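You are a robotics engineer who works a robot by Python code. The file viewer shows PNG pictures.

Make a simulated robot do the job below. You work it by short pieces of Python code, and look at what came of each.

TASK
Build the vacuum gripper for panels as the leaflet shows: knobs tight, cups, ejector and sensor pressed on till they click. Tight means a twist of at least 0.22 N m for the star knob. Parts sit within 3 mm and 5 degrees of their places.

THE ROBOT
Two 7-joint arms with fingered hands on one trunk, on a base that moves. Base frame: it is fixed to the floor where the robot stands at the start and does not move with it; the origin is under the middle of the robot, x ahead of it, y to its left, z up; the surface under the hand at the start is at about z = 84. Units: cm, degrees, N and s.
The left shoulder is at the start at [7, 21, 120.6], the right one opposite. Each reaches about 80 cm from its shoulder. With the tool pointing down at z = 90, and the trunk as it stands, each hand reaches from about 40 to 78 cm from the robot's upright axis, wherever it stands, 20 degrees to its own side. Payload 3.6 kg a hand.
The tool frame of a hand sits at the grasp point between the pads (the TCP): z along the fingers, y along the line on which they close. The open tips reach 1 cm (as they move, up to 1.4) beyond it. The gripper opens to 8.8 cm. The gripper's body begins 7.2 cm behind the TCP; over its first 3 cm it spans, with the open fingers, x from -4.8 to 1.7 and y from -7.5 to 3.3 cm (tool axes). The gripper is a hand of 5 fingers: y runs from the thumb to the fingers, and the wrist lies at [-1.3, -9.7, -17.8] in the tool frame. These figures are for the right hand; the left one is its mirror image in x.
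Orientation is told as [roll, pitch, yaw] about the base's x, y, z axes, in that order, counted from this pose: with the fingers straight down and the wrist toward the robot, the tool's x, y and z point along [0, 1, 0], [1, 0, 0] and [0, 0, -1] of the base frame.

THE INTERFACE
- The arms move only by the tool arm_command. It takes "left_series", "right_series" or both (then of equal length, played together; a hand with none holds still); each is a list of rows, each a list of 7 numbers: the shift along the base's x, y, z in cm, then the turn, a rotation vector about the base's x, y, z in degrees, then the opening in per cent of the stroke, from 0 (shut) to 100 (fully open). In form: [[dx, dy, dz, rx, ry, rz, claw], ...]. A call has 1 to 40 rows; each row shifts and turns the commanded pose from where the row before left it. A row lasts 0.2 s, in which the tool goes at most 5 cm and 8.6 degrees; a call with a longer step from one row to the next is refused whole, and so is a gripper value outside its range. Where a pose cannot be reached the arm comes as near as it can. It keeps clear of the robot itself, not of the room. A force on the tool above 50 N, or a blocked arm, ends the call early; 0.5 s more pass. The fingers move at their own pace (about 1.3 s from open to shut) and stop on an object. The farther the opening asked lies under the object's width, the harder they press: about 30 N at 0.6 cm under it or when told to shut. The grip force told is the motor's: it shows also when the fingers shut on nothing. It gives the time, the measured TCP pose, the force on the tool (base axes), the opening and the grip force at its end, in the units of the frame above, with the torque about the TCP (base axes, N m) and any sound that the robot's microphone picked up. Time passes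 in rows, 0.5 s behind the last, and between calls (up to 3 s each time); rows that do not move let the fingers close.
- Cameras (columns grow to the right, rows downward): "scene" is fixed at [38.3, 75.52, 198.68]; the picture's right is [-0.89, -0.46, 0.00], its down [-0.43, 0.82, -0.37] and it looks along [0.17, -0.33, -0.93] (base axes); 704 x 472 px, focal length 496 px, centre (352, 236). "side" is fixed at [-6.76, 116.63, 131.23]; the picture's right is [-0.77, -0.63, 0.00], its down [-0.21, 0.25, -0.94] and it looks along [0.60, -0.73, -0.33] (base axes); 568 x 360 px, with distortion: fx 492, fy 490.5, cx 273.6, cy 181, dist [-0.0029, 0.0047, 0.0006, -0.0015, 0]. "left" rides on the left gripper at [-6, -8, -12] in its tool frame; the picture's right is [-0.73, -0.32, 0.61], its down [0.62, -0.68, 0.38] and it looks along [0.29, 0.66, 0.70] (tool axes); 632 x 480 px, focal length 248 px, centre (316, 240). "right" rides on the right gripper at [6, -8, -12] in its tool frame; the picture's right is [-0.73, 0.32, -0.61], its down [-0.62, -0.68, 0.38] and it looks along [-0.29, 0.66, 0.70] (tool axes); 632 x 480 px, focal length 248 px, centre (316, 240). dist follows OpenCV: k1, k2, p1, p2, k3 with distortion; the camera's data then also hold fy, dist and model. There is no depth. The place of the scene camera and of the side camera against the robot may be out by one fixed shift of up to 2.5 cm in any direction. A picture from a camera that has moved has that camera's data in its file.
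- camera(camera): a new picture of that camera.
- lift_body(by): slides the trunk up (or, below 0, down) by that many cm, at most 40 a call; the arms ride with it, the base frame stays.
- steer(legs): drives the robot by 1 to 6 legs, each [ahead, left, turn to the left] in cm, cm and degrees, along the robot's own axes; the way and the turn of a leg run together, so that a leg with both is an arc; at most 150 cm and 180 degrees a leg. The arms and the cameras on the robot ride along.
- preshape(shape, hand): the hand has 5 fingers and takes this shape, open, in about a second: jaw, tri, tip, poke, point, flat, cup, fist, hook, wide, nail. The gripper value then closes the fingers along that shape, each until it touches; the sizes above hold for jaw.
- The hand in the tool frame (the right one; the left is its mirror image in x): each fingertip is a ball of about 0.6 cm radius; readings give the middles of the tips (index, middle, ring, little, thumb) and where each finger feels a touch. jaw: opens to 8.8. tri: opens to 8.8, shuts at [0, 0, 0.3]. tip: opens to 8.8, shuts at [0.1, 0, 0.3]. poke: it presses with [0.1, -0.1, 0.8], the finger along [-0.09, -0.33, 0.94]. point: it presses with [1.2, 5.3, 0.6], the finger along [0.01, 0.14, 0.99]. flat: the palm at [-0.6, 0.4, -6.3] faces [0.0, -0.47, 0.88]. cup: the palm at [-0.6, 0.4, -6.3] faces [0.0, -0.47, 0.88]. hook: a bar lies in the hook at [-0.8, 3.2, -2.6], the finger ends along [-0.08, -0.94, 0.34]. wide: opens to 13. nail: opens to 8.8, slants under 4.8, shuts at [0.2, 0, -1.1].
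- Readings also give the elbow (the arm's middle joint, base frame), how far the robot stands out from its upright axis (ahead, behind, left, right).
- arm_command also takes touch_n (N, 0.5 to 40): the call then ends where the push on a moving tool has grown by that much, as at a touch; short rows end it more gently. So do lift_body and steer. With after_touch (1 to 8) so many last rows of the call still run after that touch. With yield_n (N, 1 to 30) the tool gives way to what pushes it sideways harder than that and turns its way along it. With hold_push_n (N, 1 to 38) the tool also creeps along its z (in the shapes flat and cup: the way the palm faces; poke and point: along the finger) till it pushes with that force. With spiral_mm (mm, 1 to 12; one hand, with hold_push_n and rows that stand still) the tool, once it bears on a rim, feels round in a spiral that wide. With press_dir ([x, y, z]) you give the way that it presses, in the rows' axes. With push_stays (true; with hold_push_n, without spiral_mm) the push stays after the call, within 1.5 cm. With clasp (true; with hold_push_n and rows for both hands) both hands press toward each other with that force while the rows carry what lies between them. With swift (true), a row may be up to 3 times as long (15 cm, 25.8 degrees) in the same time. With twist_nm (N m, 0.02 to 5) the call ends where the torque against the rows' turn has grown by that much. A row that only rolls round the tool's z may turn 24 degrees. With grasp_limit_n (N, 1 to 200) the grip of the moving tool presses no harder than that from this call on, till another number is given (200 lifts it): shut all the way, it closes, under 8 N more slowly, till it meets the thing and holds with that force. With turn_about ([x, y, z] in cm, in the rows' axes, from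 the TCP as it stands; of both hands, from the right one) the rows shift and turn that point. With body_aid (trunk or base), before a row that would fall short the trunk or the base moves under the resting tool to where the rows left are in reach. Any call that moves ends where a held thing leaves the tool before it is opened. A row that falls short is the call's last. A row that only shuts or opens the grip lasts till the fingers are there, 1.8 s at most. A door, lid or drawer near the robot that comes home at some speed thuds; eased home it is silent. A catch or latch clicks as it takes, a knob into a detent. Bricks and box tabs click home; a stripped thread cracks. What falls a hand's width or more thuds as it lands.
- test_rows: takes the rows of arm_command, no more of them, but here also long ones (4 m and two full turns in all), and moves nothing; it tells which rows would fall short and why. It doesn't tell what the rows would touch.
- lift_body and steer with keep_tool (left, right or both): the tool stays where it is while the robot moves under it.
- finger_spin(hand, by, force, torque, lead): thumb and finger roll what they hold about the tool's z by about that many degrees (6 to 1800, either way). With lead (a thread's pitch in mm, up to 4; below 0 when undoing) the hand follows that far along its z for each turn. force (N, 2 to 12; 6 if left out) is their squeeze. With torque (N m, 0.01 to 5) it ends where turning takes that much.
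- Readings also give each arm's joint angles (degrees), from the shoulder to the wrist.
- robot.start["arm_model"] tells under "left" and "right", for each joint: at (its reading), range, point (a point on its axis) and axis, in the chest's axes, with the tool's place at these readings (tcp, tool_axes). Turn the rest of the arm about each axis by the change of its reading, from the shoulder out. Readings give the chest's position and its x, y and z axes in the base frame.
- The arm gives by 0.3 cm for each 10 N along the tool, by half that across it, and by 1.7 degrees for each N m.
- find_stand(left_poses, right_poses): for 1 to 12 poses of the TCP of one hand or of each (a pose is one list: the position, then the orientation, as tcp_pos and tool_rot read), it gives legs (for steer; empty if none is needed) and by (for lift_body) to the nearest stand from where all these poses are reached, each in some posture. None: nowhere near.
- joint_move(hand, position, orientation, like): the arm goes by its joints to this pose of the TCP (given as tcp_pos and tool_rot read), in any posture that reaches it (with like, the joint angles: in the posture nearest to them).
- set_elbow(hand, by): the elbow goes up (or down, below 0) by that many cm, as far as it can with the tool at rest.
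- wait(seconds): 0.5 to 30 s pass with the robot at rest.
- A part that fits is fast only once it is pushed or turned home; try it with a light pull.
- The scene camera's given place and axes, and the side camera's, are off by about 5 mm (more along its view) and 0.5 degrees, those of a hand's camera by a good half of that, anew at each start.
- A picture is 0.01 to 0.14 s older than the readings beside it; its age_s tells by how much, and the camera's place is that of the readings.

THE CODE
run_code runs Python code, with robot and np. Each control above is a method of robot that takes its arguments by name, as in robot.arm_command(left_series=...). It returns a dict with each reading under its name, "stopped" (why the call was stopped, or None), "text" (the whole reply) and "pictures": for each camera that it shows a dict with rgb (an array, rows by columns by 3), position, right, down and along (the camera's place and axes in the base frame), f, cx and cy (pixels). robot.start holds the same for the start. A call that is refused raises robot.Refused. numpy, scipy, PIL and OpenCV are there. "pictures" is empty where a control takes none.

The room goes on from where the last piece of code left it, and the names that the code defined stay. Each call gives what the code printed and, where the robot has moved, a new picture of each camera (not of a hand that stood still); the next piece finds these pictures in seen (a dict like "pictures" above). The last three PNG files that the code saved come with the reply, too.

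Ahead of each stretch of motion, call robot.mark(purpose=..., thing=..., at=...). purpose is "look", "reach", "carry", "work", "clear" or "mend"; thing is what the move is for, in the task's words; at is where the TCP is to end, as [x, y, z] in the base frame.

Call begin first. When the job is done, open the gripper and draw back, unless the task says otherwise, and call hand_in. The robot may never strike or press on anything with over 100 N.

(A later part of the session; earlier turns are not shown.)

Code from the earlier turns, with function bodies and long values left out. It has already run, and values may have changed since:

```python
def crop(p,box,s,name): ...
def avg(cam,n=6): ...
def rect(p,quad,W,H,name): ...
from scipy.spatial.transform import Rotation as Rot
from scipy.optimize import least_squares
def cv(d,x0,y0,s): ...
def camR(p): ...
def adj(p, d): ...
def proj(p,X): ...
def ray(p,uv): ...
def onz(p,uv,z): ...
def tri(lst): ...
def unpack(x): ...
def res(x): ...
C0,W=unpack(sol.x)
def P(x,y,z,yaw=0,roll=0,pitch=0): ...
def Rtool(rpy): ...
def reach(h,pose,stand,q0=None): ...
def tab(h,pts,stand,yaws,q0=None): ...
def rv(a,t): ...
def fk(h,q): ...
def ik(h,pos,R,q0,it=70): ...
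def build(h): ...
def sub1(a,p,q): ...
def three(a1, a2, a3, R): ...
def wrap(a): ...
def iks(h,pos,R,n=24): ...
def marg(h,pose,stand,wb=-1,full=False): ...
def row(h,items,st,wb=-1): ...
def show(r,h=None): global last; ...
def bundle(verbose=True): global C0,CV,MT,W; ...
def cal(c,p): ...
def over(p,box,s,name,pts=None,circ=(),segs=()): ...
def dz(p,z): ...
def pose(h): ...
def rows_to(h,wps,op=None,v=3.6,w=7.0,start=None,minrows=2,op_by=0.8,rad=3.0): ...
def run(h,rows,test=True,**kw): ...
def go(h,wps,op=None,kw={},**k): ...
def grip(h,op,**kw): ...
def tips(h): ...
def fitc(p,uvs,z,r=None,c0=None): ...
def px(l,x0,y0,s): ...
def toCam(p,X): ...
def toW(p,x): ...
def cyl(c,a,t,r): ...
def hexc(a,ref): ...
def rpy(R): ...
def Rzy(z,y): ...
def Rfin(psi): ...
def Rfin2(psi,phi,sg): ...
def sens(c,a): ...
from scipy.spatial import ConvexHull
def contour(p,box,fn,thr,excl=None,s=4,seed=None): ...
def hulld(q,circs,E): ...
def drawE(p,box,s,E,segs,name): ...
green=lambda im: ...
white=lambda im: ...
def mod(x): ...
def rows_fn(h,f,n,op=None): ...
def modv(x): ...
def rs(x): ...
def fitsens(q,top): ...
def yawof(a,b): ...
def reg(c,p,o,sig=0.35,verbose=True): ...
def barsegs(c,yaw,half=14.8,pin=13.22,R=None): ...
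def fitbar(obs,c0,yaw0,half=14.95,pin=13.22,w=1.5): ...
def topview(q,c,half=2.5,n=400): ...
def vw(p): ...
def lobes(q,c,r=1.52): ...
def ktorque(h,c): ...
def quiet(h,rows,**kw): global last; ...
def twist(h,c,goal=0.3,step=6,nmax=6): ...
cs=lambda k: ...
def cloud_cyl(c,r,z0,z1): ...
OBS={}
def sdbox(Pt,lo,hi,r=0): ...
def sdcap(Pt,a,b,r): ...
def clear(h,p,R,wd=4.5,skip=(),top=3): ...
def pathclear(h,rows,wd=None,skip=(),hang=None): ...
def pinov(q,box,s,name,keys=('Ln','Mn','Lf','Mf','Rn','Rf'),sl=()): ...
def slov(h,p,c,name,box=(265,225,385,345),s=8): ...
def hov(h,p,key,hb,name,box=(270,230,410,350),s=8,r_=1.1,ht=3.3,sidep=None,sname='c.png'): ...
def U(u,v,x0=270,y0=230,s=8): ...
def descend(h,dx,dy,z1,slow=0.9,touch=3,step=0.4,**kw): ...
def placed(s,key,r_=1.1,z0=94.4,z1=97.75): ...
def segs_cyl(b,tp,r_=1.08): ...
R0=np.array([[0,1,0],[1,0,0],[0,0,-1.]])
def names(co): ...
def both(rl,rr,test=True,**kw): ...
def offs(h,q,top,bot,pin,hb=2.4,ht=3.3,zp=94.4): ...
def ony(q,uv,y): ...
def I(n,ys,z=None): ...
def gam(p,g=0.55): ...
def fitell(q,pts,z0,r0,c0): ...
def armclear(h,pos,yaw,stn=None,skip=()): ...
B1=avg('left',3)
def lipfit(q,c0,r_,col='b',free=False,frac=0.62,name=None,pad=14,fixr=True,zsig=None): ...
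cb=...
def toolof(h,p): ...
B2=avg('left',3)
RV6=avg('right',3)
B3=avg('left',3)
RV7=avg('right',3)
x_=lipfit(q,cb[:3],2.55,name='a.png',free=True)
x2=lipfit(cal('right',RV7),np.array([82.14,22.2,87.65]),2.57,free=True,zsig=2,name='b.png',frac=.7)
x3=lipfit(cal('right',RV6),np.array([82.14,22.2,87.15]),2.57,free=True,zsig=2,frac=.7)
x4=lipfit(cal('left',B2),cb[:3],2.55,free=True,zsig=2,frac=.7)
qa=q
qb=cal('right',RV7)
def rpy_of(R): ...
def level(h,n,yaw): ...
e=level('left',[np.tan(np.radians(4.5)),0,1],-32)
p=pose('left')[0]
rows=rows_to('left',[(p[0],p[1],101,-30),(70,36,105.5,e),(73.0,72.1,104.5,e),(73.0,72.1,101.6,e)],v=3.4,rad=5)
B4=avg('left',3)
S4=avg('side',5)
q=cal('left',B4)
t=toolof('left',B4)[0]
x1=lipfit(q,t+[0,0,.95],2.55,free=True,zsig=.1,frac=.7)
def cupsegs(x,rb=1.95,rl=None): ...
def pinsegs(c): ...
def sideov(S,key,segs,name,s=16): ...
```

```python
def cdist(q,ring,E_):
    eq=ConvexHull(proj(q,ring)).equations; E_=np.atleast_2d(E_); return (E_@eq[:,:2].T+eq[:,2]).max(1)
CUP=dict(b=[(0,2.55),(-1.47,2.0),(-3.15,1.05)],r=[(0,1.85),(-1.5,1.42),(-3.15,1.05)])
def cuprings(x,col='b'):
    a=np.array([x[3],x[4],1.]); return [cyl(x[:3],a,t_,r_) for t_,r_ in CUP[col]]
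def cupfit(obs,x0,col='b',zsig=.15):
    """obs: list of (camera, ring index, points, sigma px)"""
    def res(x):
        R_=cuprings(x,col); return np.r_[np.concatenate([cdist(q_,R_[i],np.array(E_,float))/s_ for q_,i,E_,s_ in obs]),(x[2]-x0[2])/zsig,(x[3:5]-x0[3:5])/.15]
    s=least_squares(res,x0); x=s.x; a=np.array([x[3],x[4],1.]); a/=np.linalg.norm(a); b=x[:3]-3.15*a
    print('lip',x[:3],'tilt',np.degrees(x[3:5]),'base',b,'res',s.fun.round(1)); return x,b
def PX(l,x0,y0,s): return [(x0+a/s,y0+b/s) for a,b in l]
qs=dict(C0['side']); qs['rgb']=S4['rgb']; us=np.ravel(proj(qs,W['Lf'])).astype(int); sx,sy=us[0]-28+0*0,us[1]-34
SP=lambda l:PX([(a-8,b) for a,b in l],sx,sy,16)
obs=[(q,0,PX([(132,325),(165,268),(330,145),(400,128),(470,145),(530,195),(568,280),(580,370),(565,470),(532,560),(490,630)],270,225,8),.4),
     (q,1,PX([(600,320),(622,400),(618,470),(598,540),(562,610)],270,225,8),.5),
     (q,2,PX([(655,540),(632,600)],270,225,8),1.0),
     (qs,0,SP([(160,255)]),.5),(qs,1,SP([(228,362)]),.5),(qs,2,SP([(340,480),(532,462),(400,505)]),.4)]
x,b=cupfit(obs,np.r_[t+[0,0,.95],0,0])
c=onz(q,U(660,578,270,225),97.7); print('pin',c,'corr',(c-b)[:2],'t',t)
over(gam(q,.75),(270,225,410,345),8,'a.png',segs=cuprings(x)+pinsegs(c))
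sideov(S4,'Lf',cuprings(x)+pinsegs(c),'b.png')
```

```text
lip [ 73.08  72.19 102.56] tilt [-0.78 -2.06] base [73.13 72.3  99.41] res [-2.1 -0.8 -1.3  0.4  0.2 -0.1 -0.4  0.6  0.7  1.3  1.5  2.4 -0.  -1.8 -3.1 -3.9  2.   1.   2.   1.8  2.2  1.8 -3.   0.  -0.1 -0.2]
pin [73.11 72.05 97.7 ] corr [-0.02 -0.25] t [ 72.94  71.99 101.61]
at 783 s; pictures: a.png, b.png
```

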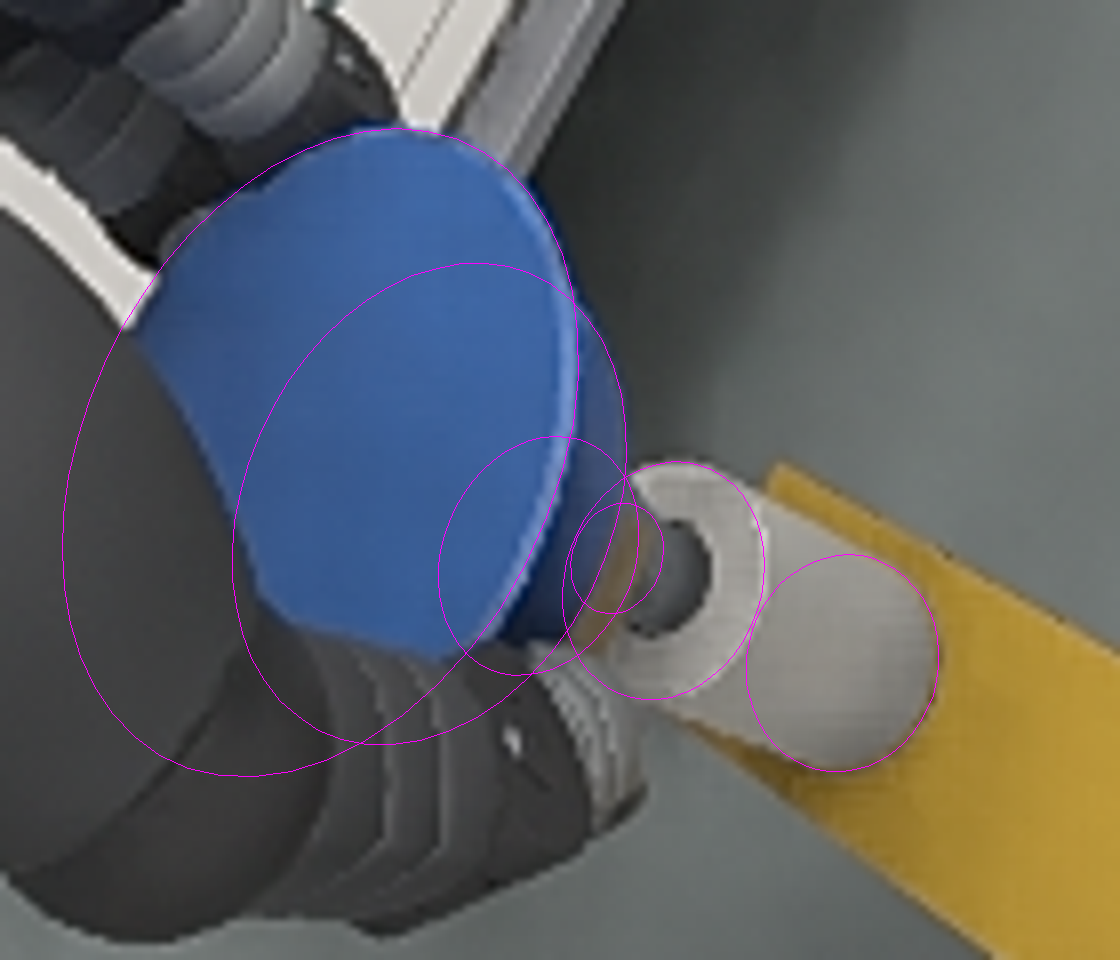

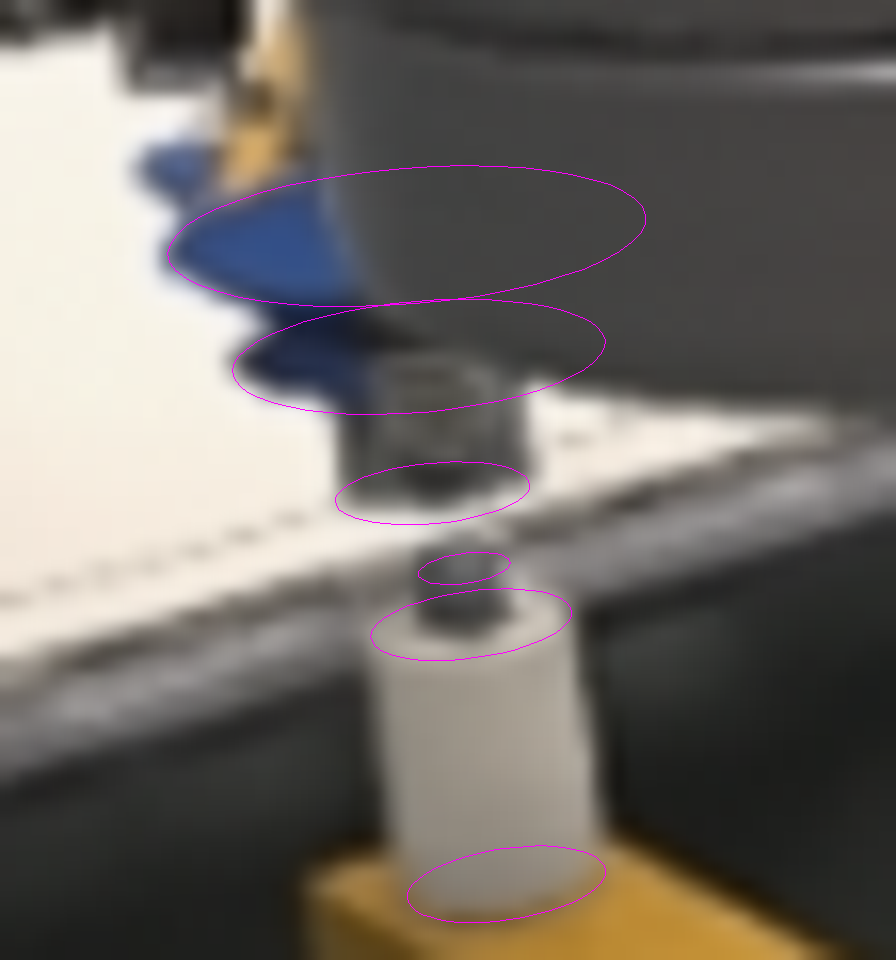

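```python
q2=cal('left',B2)
def ovc(q_,box,s,name,n,col): over(gam(q_,.7),box,s,name,segs=cuprings(np.r_[W[n][:2],87.15,0,0],col))
ovc(q2,(300,100,390,190),11,'a.png','b2','b'); ovc(q2,(355,22,435,107),12,'b.png','r1','r')
q1b=cal('left',B1); ovc(q1b,(490,45,620,145),9,'c.png','b1','b')
```

```text
at 783 s; pictures: a.png, b.png, c.png
```

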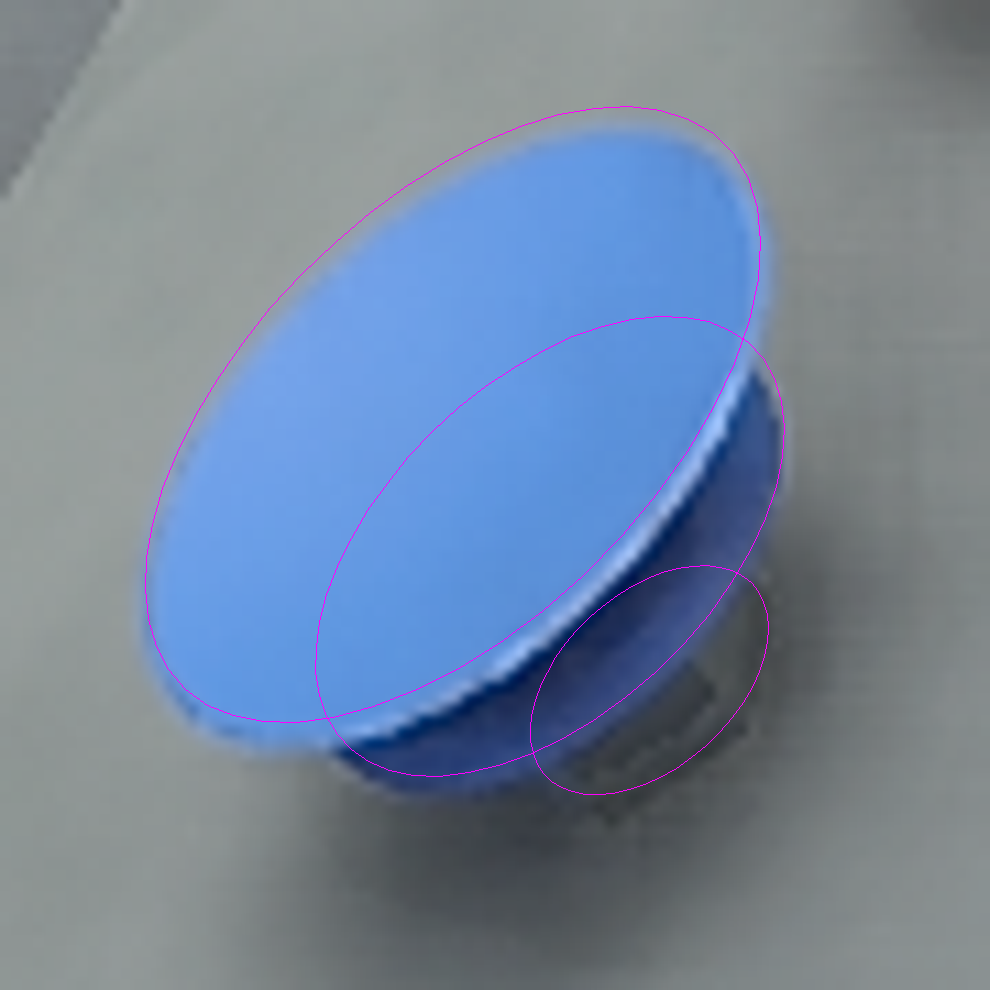

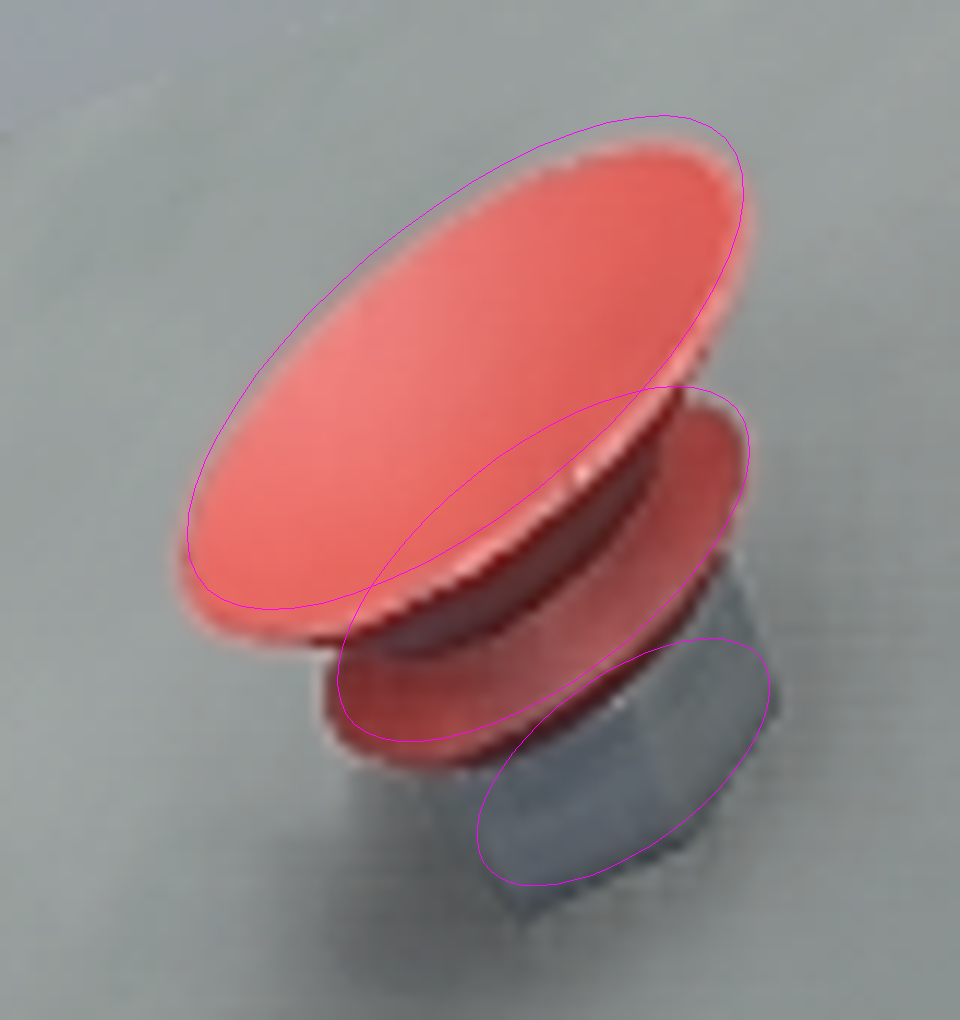

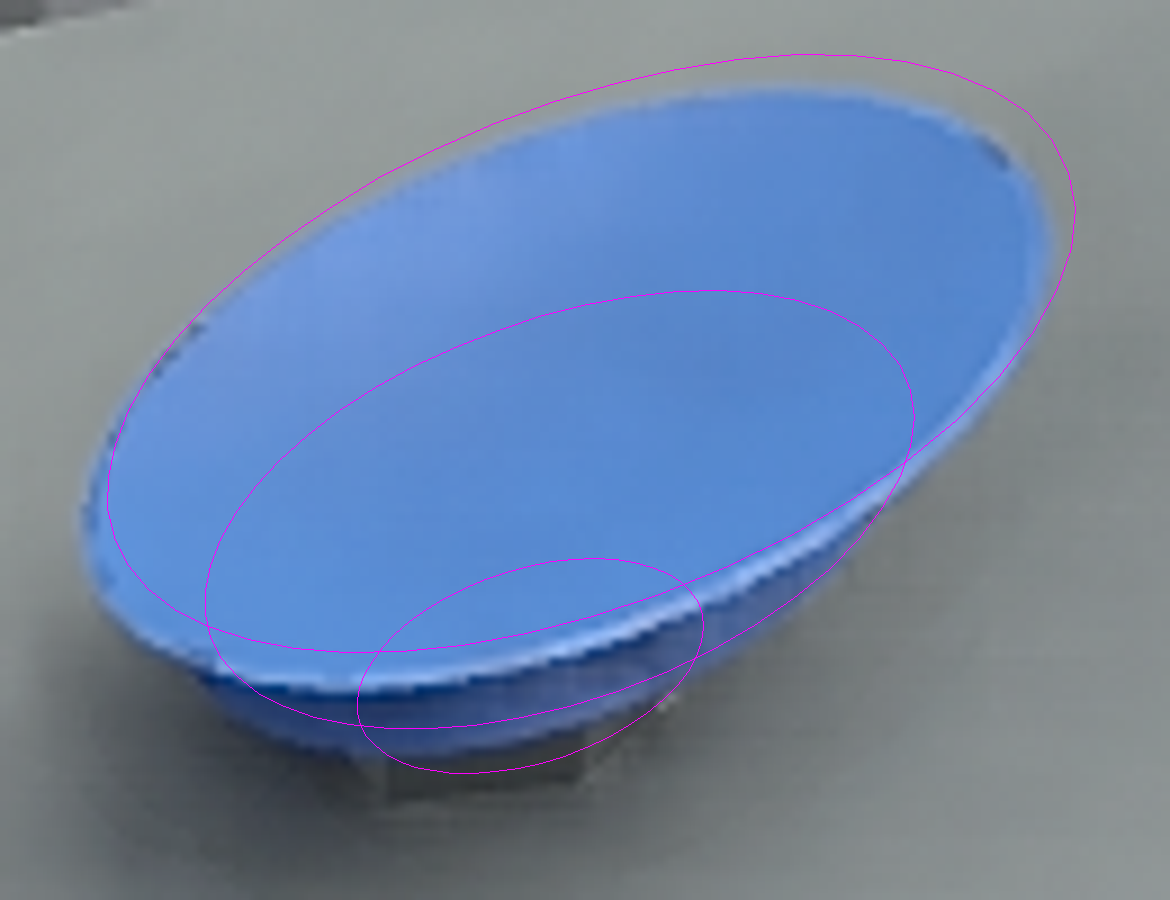

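```python
CUP=dict(b=[(-.04,2.55),(-1.49,1.98),(-3.15,1.1)],r=[(-.04,1.85),(-1.52,1.42),(-3.15,1.1)])
rows=[[0.02,-0.13,-0.15,0,0,0,0],[0.01,-0.09,-0.25,0,0,0,0]]+[[0,0,-0.15,0,0,0,0]]*10
r=run('left',rows,touch_n=3.5); tips('left')
B5=avg('left',3); S5=avg('side',4); q=cal('left',B5)
over(gam(q,.75),(270,225,410,345),8,'a.png',segs=pinsegs(c)[:1]); sideov(S5,'Lf',[],'c.png')
```

```text
t 786.0 stopped: None
  left [72.97, 71.79, 99.77] [1.8, -3.7, -31.9] F [1.0, -0.2, 1.5] T [-0.01, -0.01, 0.02] w 3.39 g 9.2 q [81.4, 79.7, -85.9, 104.8, 91.5, -45.3, -9.2]
  > left joints allow a turn about the tool's z of: [70.0, -70.0]
  tips [[-0.68, 2.24, 0.29], [0.74, 2.29, 0.33], [2.04, -0.39, -5.45], [3.02, -0.52, -5.93], [0.01, -2.4, 0.29]] [('left_touch', [[-0.6, 1.83, -0.11], [0.66, 1.82, 0.13], None, None, [0.07, -2.16, -0.27]])]
at 786 s; pictures: scene, left, side, a.png, c.png
```

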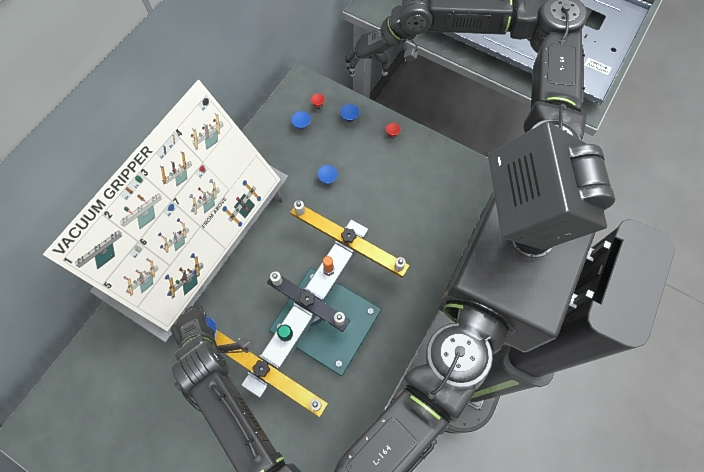

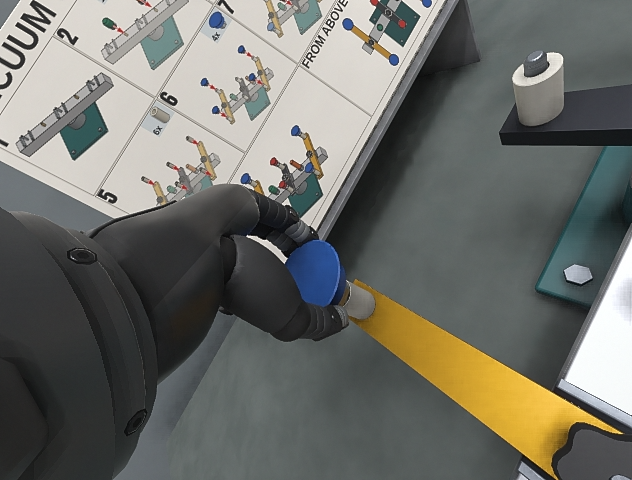

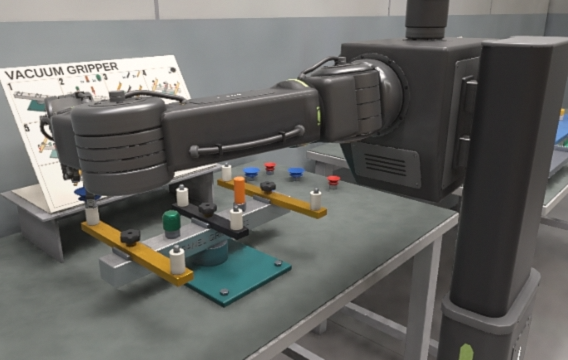

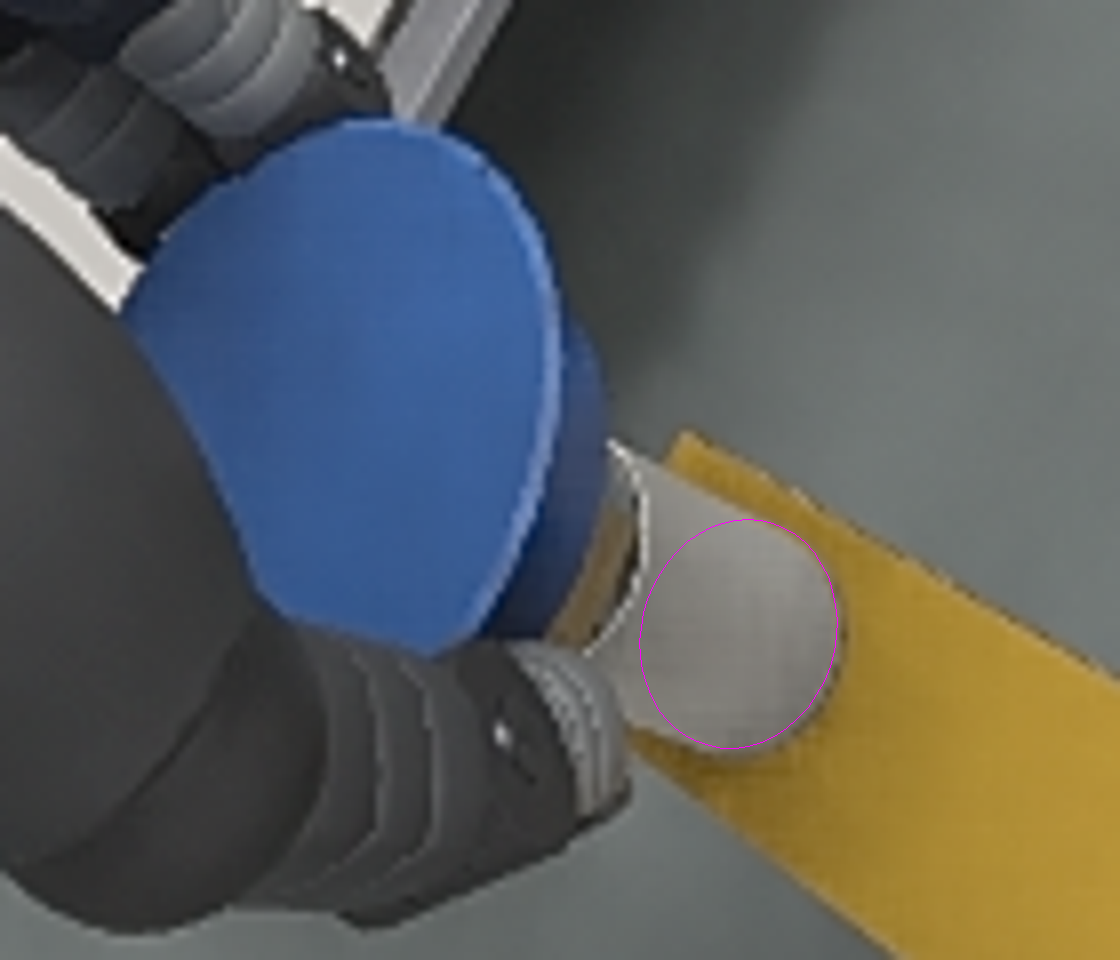

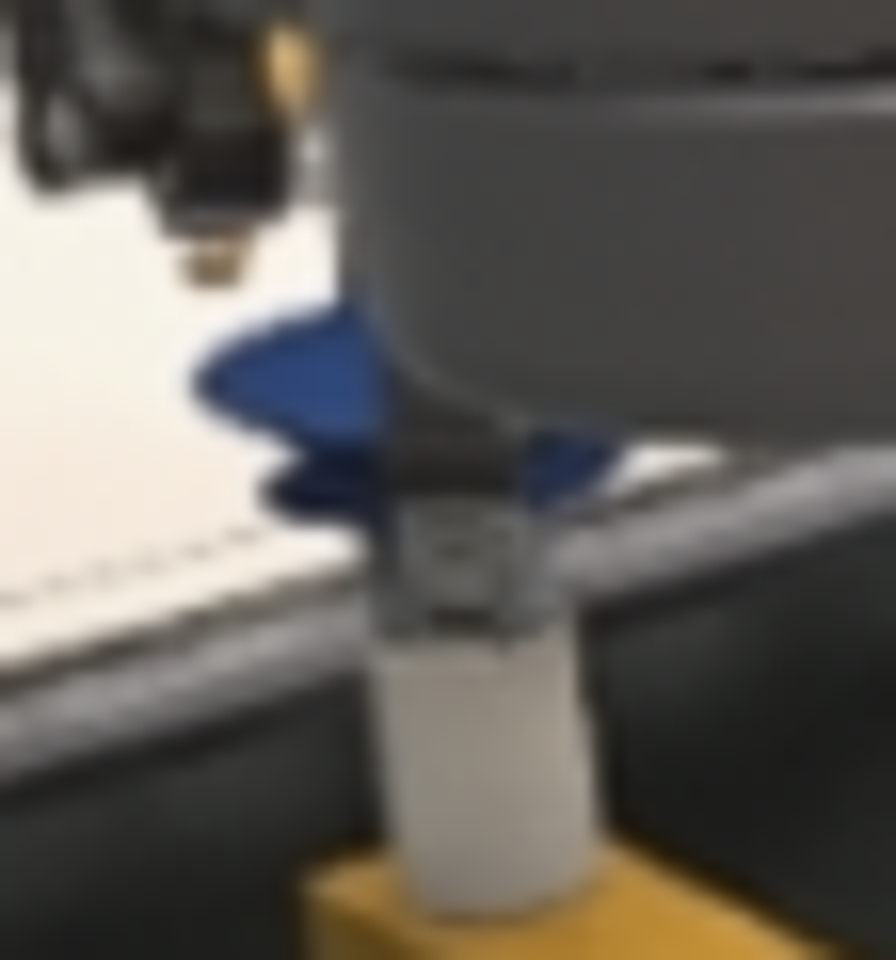

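```python
robot.mark(purpose='work',thing='blue cup',at=[73.0,71.85,99.3])
r=run('left',[[0,0,-0.1,0,0,0,0]]*6,touch_n=9); tips('left')
B6=avg('left',3); S6=avg('side',4); q=cal('left',B6)
over(gam(q,.75),(270,225,410,345),8,'a.png',segs=pinsegs(c)[:1]); sideov(S6,'Lf',[],'c.png')
```

```text
t 787.8 stopped: None
  left [73.11, 71.92, 99.06] [1.8, -3.7, -31.9] F [1.7, -0.1, 1.6] T [0.05, -0.04, -0.03] w 2.04 g 6.5 q [80.5, 79.7, -86.3, 104.9, 91.0, -44.2, -9.2]
  > left joints allow a turn about the tool's z of: [70.0, -70.0]
  tips [[-0.67, 1.37, 0.33], [0.73, 1.51, 0.37], [2.1, -0.43, -5.43], [3.17, -0.54, -5.82], [0.02, -1.69, 0.23]] [('left_touch', [[-0.58, 2.18, -2.51], [0.73, 1.27, 0.12], None, None, [0.2, -1.96, -2.27]])]
at 788 s; pictures: scene, left, side, a.png, c.png
```

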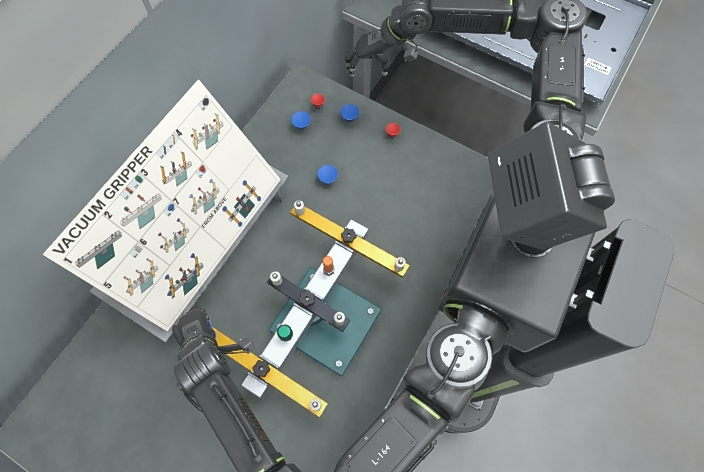

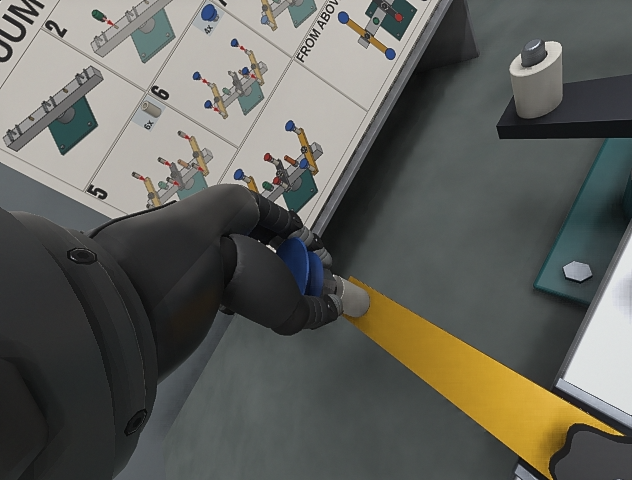

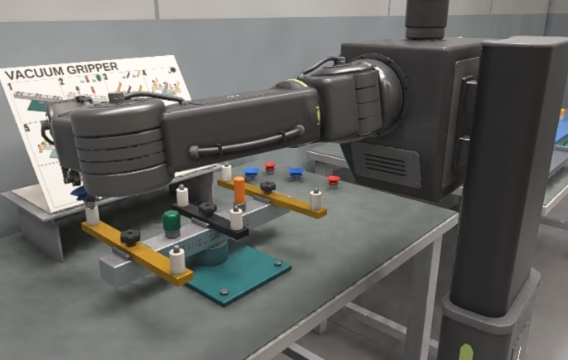

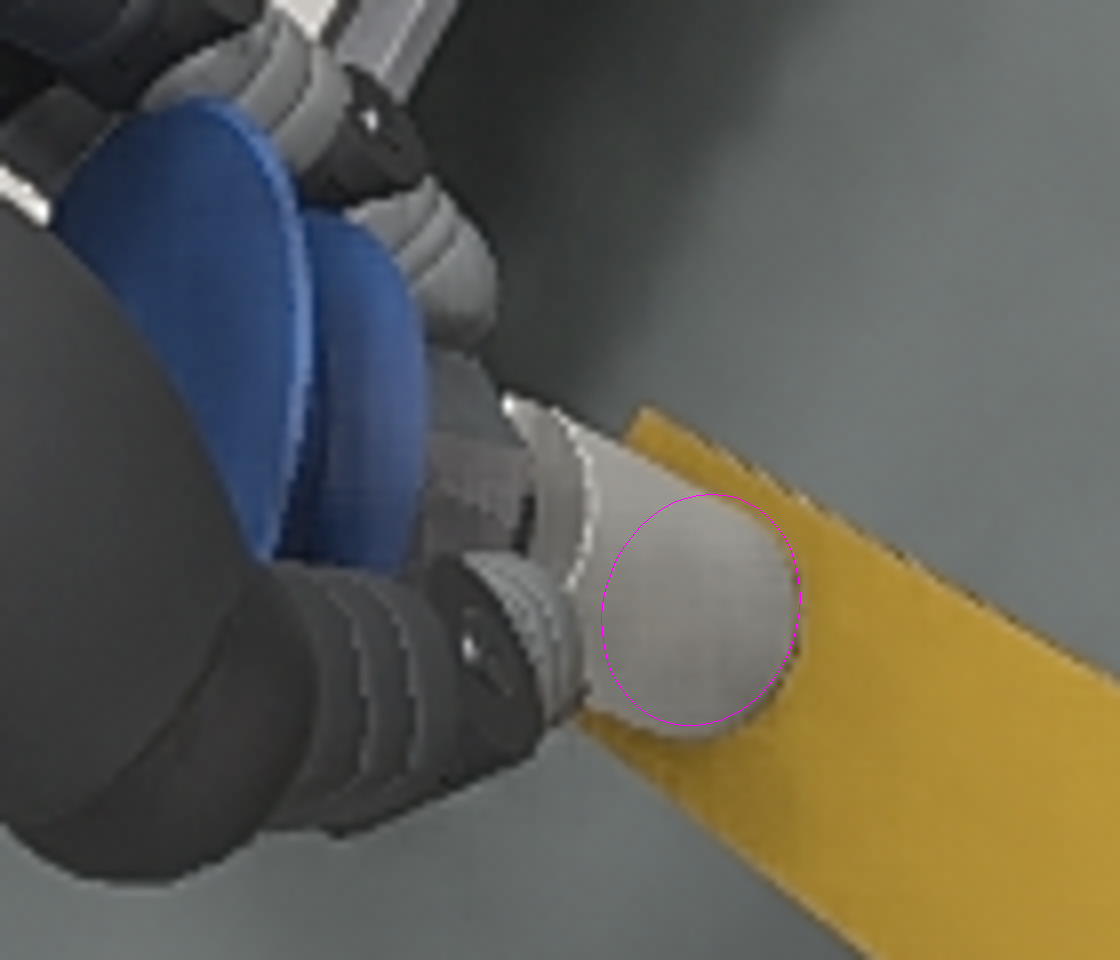

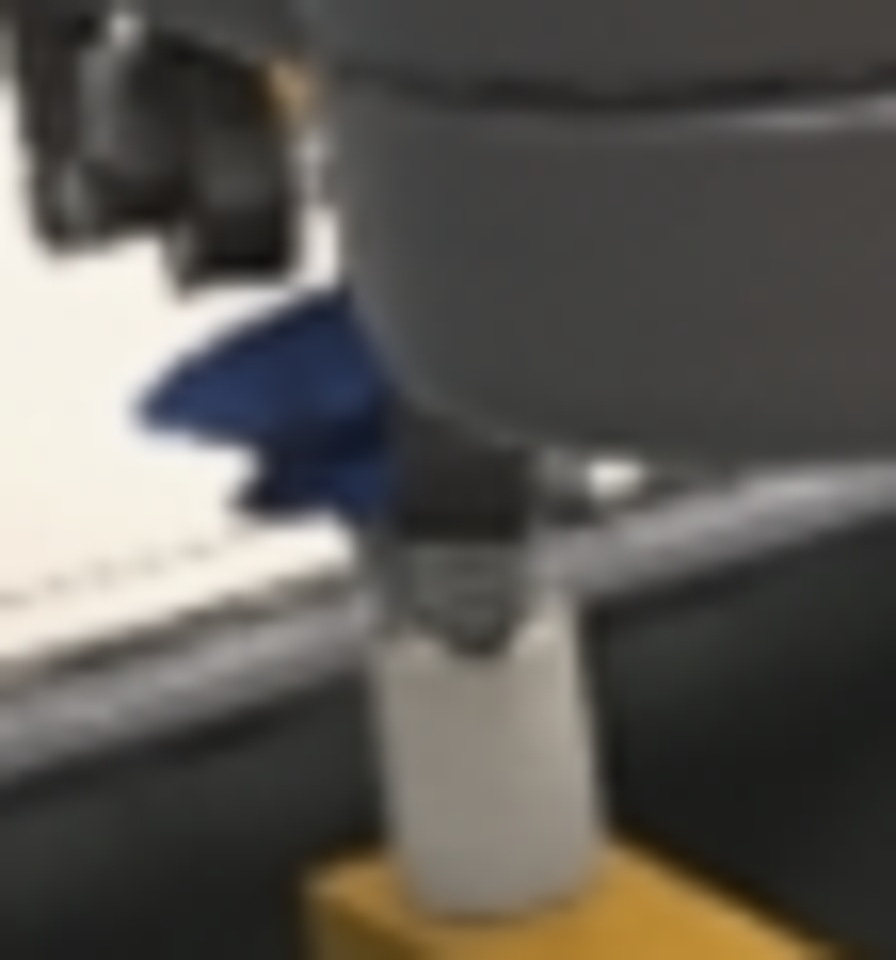

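```python
robot.mark(purpose='mend',thing='blue cup',at=[73.05,71.95,99.1])
r=run('left',[[0,0,0,0,0,0,o] for o in (27,33,39,45,52,60,68)],test=False); tips('left')
B7=avg('left',3); S7=avg('side',4); q=cal('left',B7)
over(gam(q,.75),(270,225,410,345),8,'a.png',segs=pinsegs(c)[:1]); sideov(S7,'Lf',cuprings(np.r_[c[:2],100.85,0,0]),'c.png')
```

```text
t 790.8 stopped: None
  left [73.11, 71.92, 99.04] [1.8, -3.7, -31.9] F [-0.6, -0.1, 1.5] T [0.0, -0.01, 0.04] w 6.09 g 0.0 q [80.5, 79.7, -86.3, 104.9, 91.0, -44.2, -9.2]
  > left joints allow a turn about the tool's z of: [70.0, -70.0]
  tips [[-0.71, 3.56, 0.29], [0.72, 3.57, 0.3], [2.1, -0.54, -4.72], [3.1, -0.62, -5.19], [0.08, -3.56, 0.38]] []
at 791 s; pictures: scene, left, side, a.png, c.png
```

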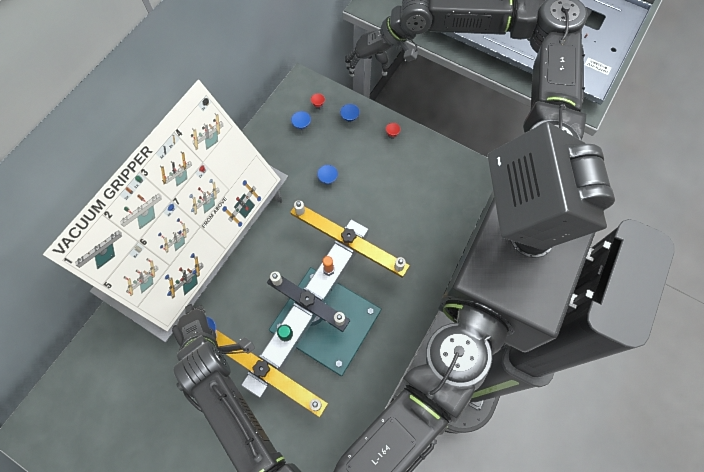

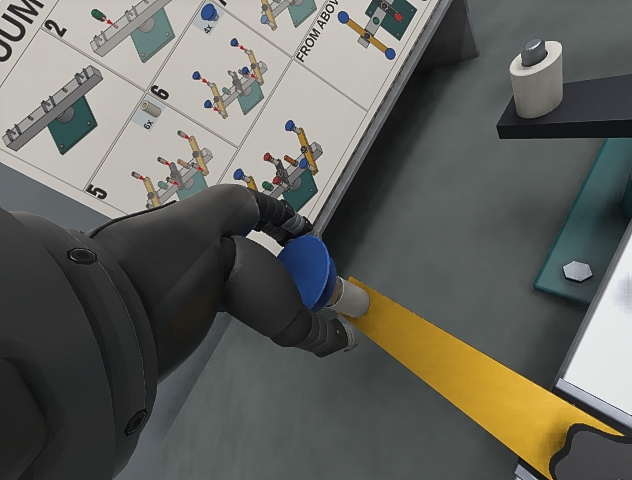

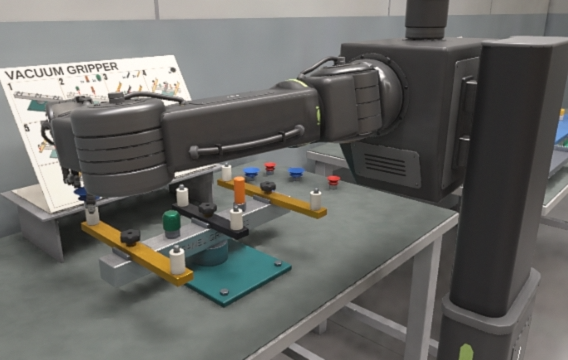

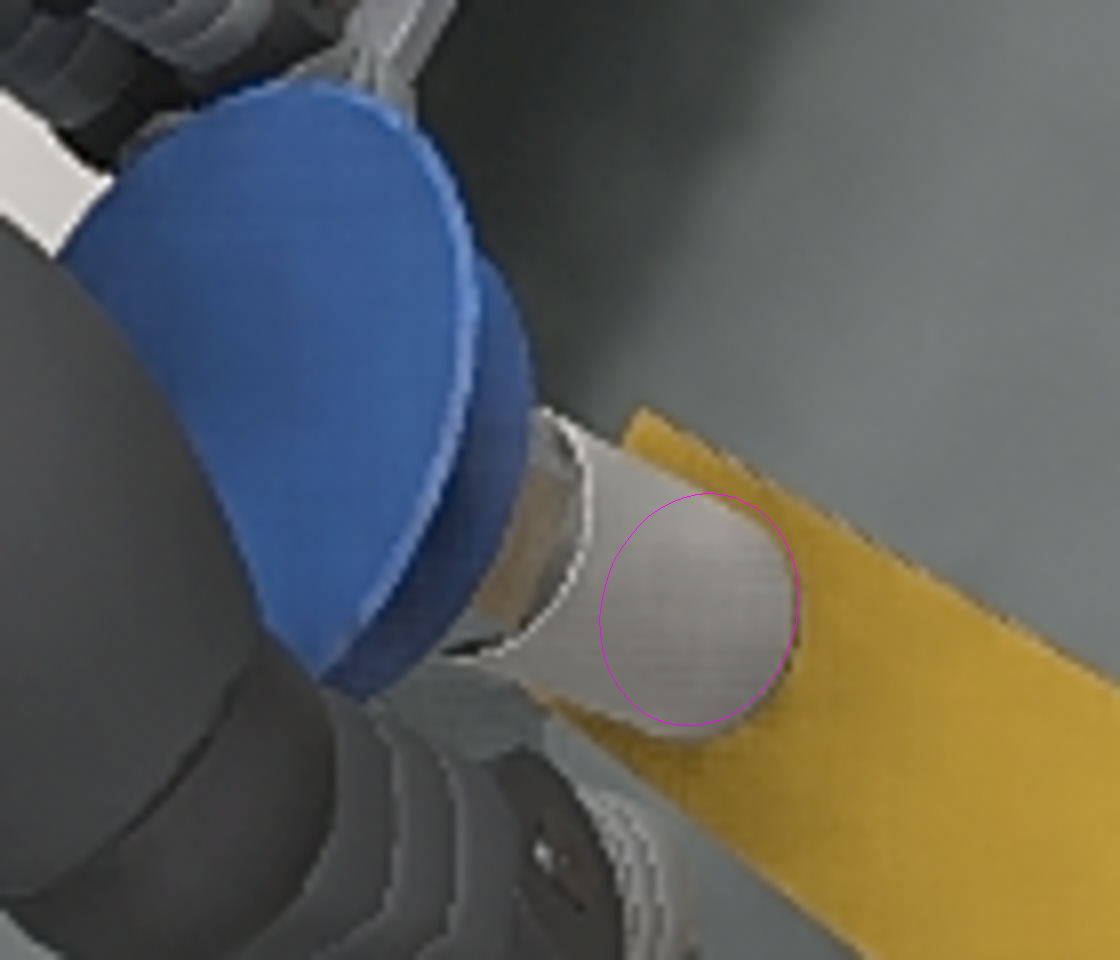

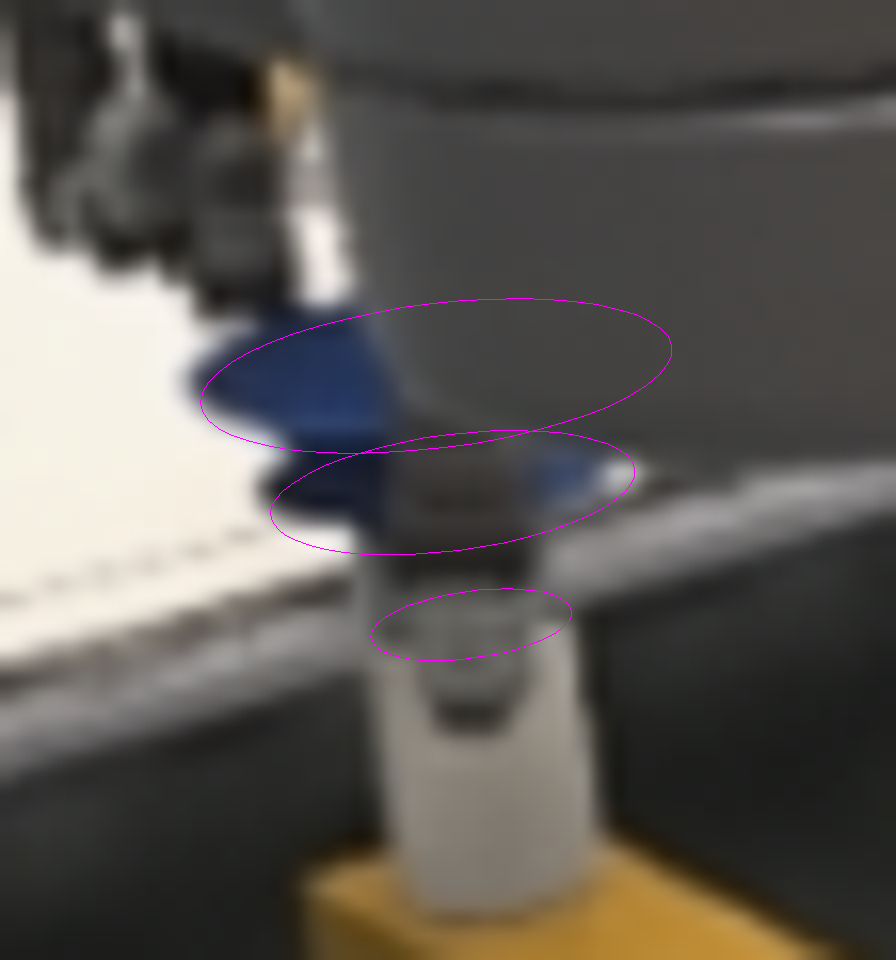

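```python
robot.mark(purpose='work',thing='blue cup',at=[73.08,72.05,101.5])
r=go('left',[(73.08,72.02,102.6,-32)],op=74,v=1.0,op_by=.3)
r=grip('left',0,grasp_limit_n=12); tips('left')
B8=avg('left',2); q=cal('left',B8); over(gam(q,.75),(270,225,410,345),8,'a.png',segs=cuprings(np.r_[c[:2],101.1,0,0])[:1]+pinsegs(c)[:1])
r=run('left',[[0,0,-0.25,0,0,0,0]]*2+[[0,0,-0.12,0,0,0,0]]*12,touch_n=10); tips('left')
B9=avg('left',3); S9=avg('side',4); q=cal('left',B9)
over(gam(q,.75),(270,225,410,345),8,'b.png',segs=cuprings(np.r_[c[:2],100.85,0,0])[:1]+pinsegs(c)[:1]); sideov(S9,'Lf',cuprings(np.r_[c[:2],100.85,0,0]),'c.png')
```

```text
t 792.6 stopped: None
  left [73.06, 71.84, 102.52] [0.4, -0.4, -31.9] F [0.3, 0.4, -0.6] T [0.03, -0.02, -0.01] w 6.62 g 0.2 q [86.2, 78.0, -85.7, 102.8, 94.3, -53.5, -8.9]
  > left joints allow a turn about the tool's z of: [50.0, -110.0]
t 795.6 stopped: None
  left [73.05, 71.88, 102.56] [0.4, -0.4, -31.9] F [0.0, 0.0, -0.1] T [0.0, 0.01, -0.01] w 0.0 g 12.2 q [86.2, 78.0, -85.7, 102.8, 94.4, -53.6, -9.0]
  > left joints allow a turn about the tool's z of: [50.0, -110.0]
  tips [[-0.71, 0.2, 0.3], [0.66, 0.06, 0.3], [2.14, -0.53, -4.76], [3.1, -0.75, -5.44], [-0.09, -0.29, 0.21]] []
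t 798.2 stopped: stopped in row 10 (left hand): the force on the tool changed by as much as was asked; the commanded pose now lies on the row's line, as far along as the tool got
  left [73.03, 71.75, 101.9] [0.5, -0.5, -31.7] F [-0.7, -0.4, 1.8] T [-0.04, 0.0, 0.03] w 0.0 g 12.2 q [85.2, 77.9, -85.8, 102.7, 94.0, -52.6, -9.0]
  > left joints allow a turn about the tool's z of: [60.0, -110.0]
  > heard: snap
  > stopped in row 10 (left hand): the force on the tool changed by as much as was asked; the commanded pose now lies on the row's line, as far along as the tool got
  tips [[-0.82, 0.06, 0.29], [0.84, -0.01, 0.16], [2.13, -0.42, -5.46], [3.07, -0.54, -5.96], [-0.01, -0.08, 0.16]] []
at 801 s; pictures: scene, left, side, a.png, b.png, c.png
```

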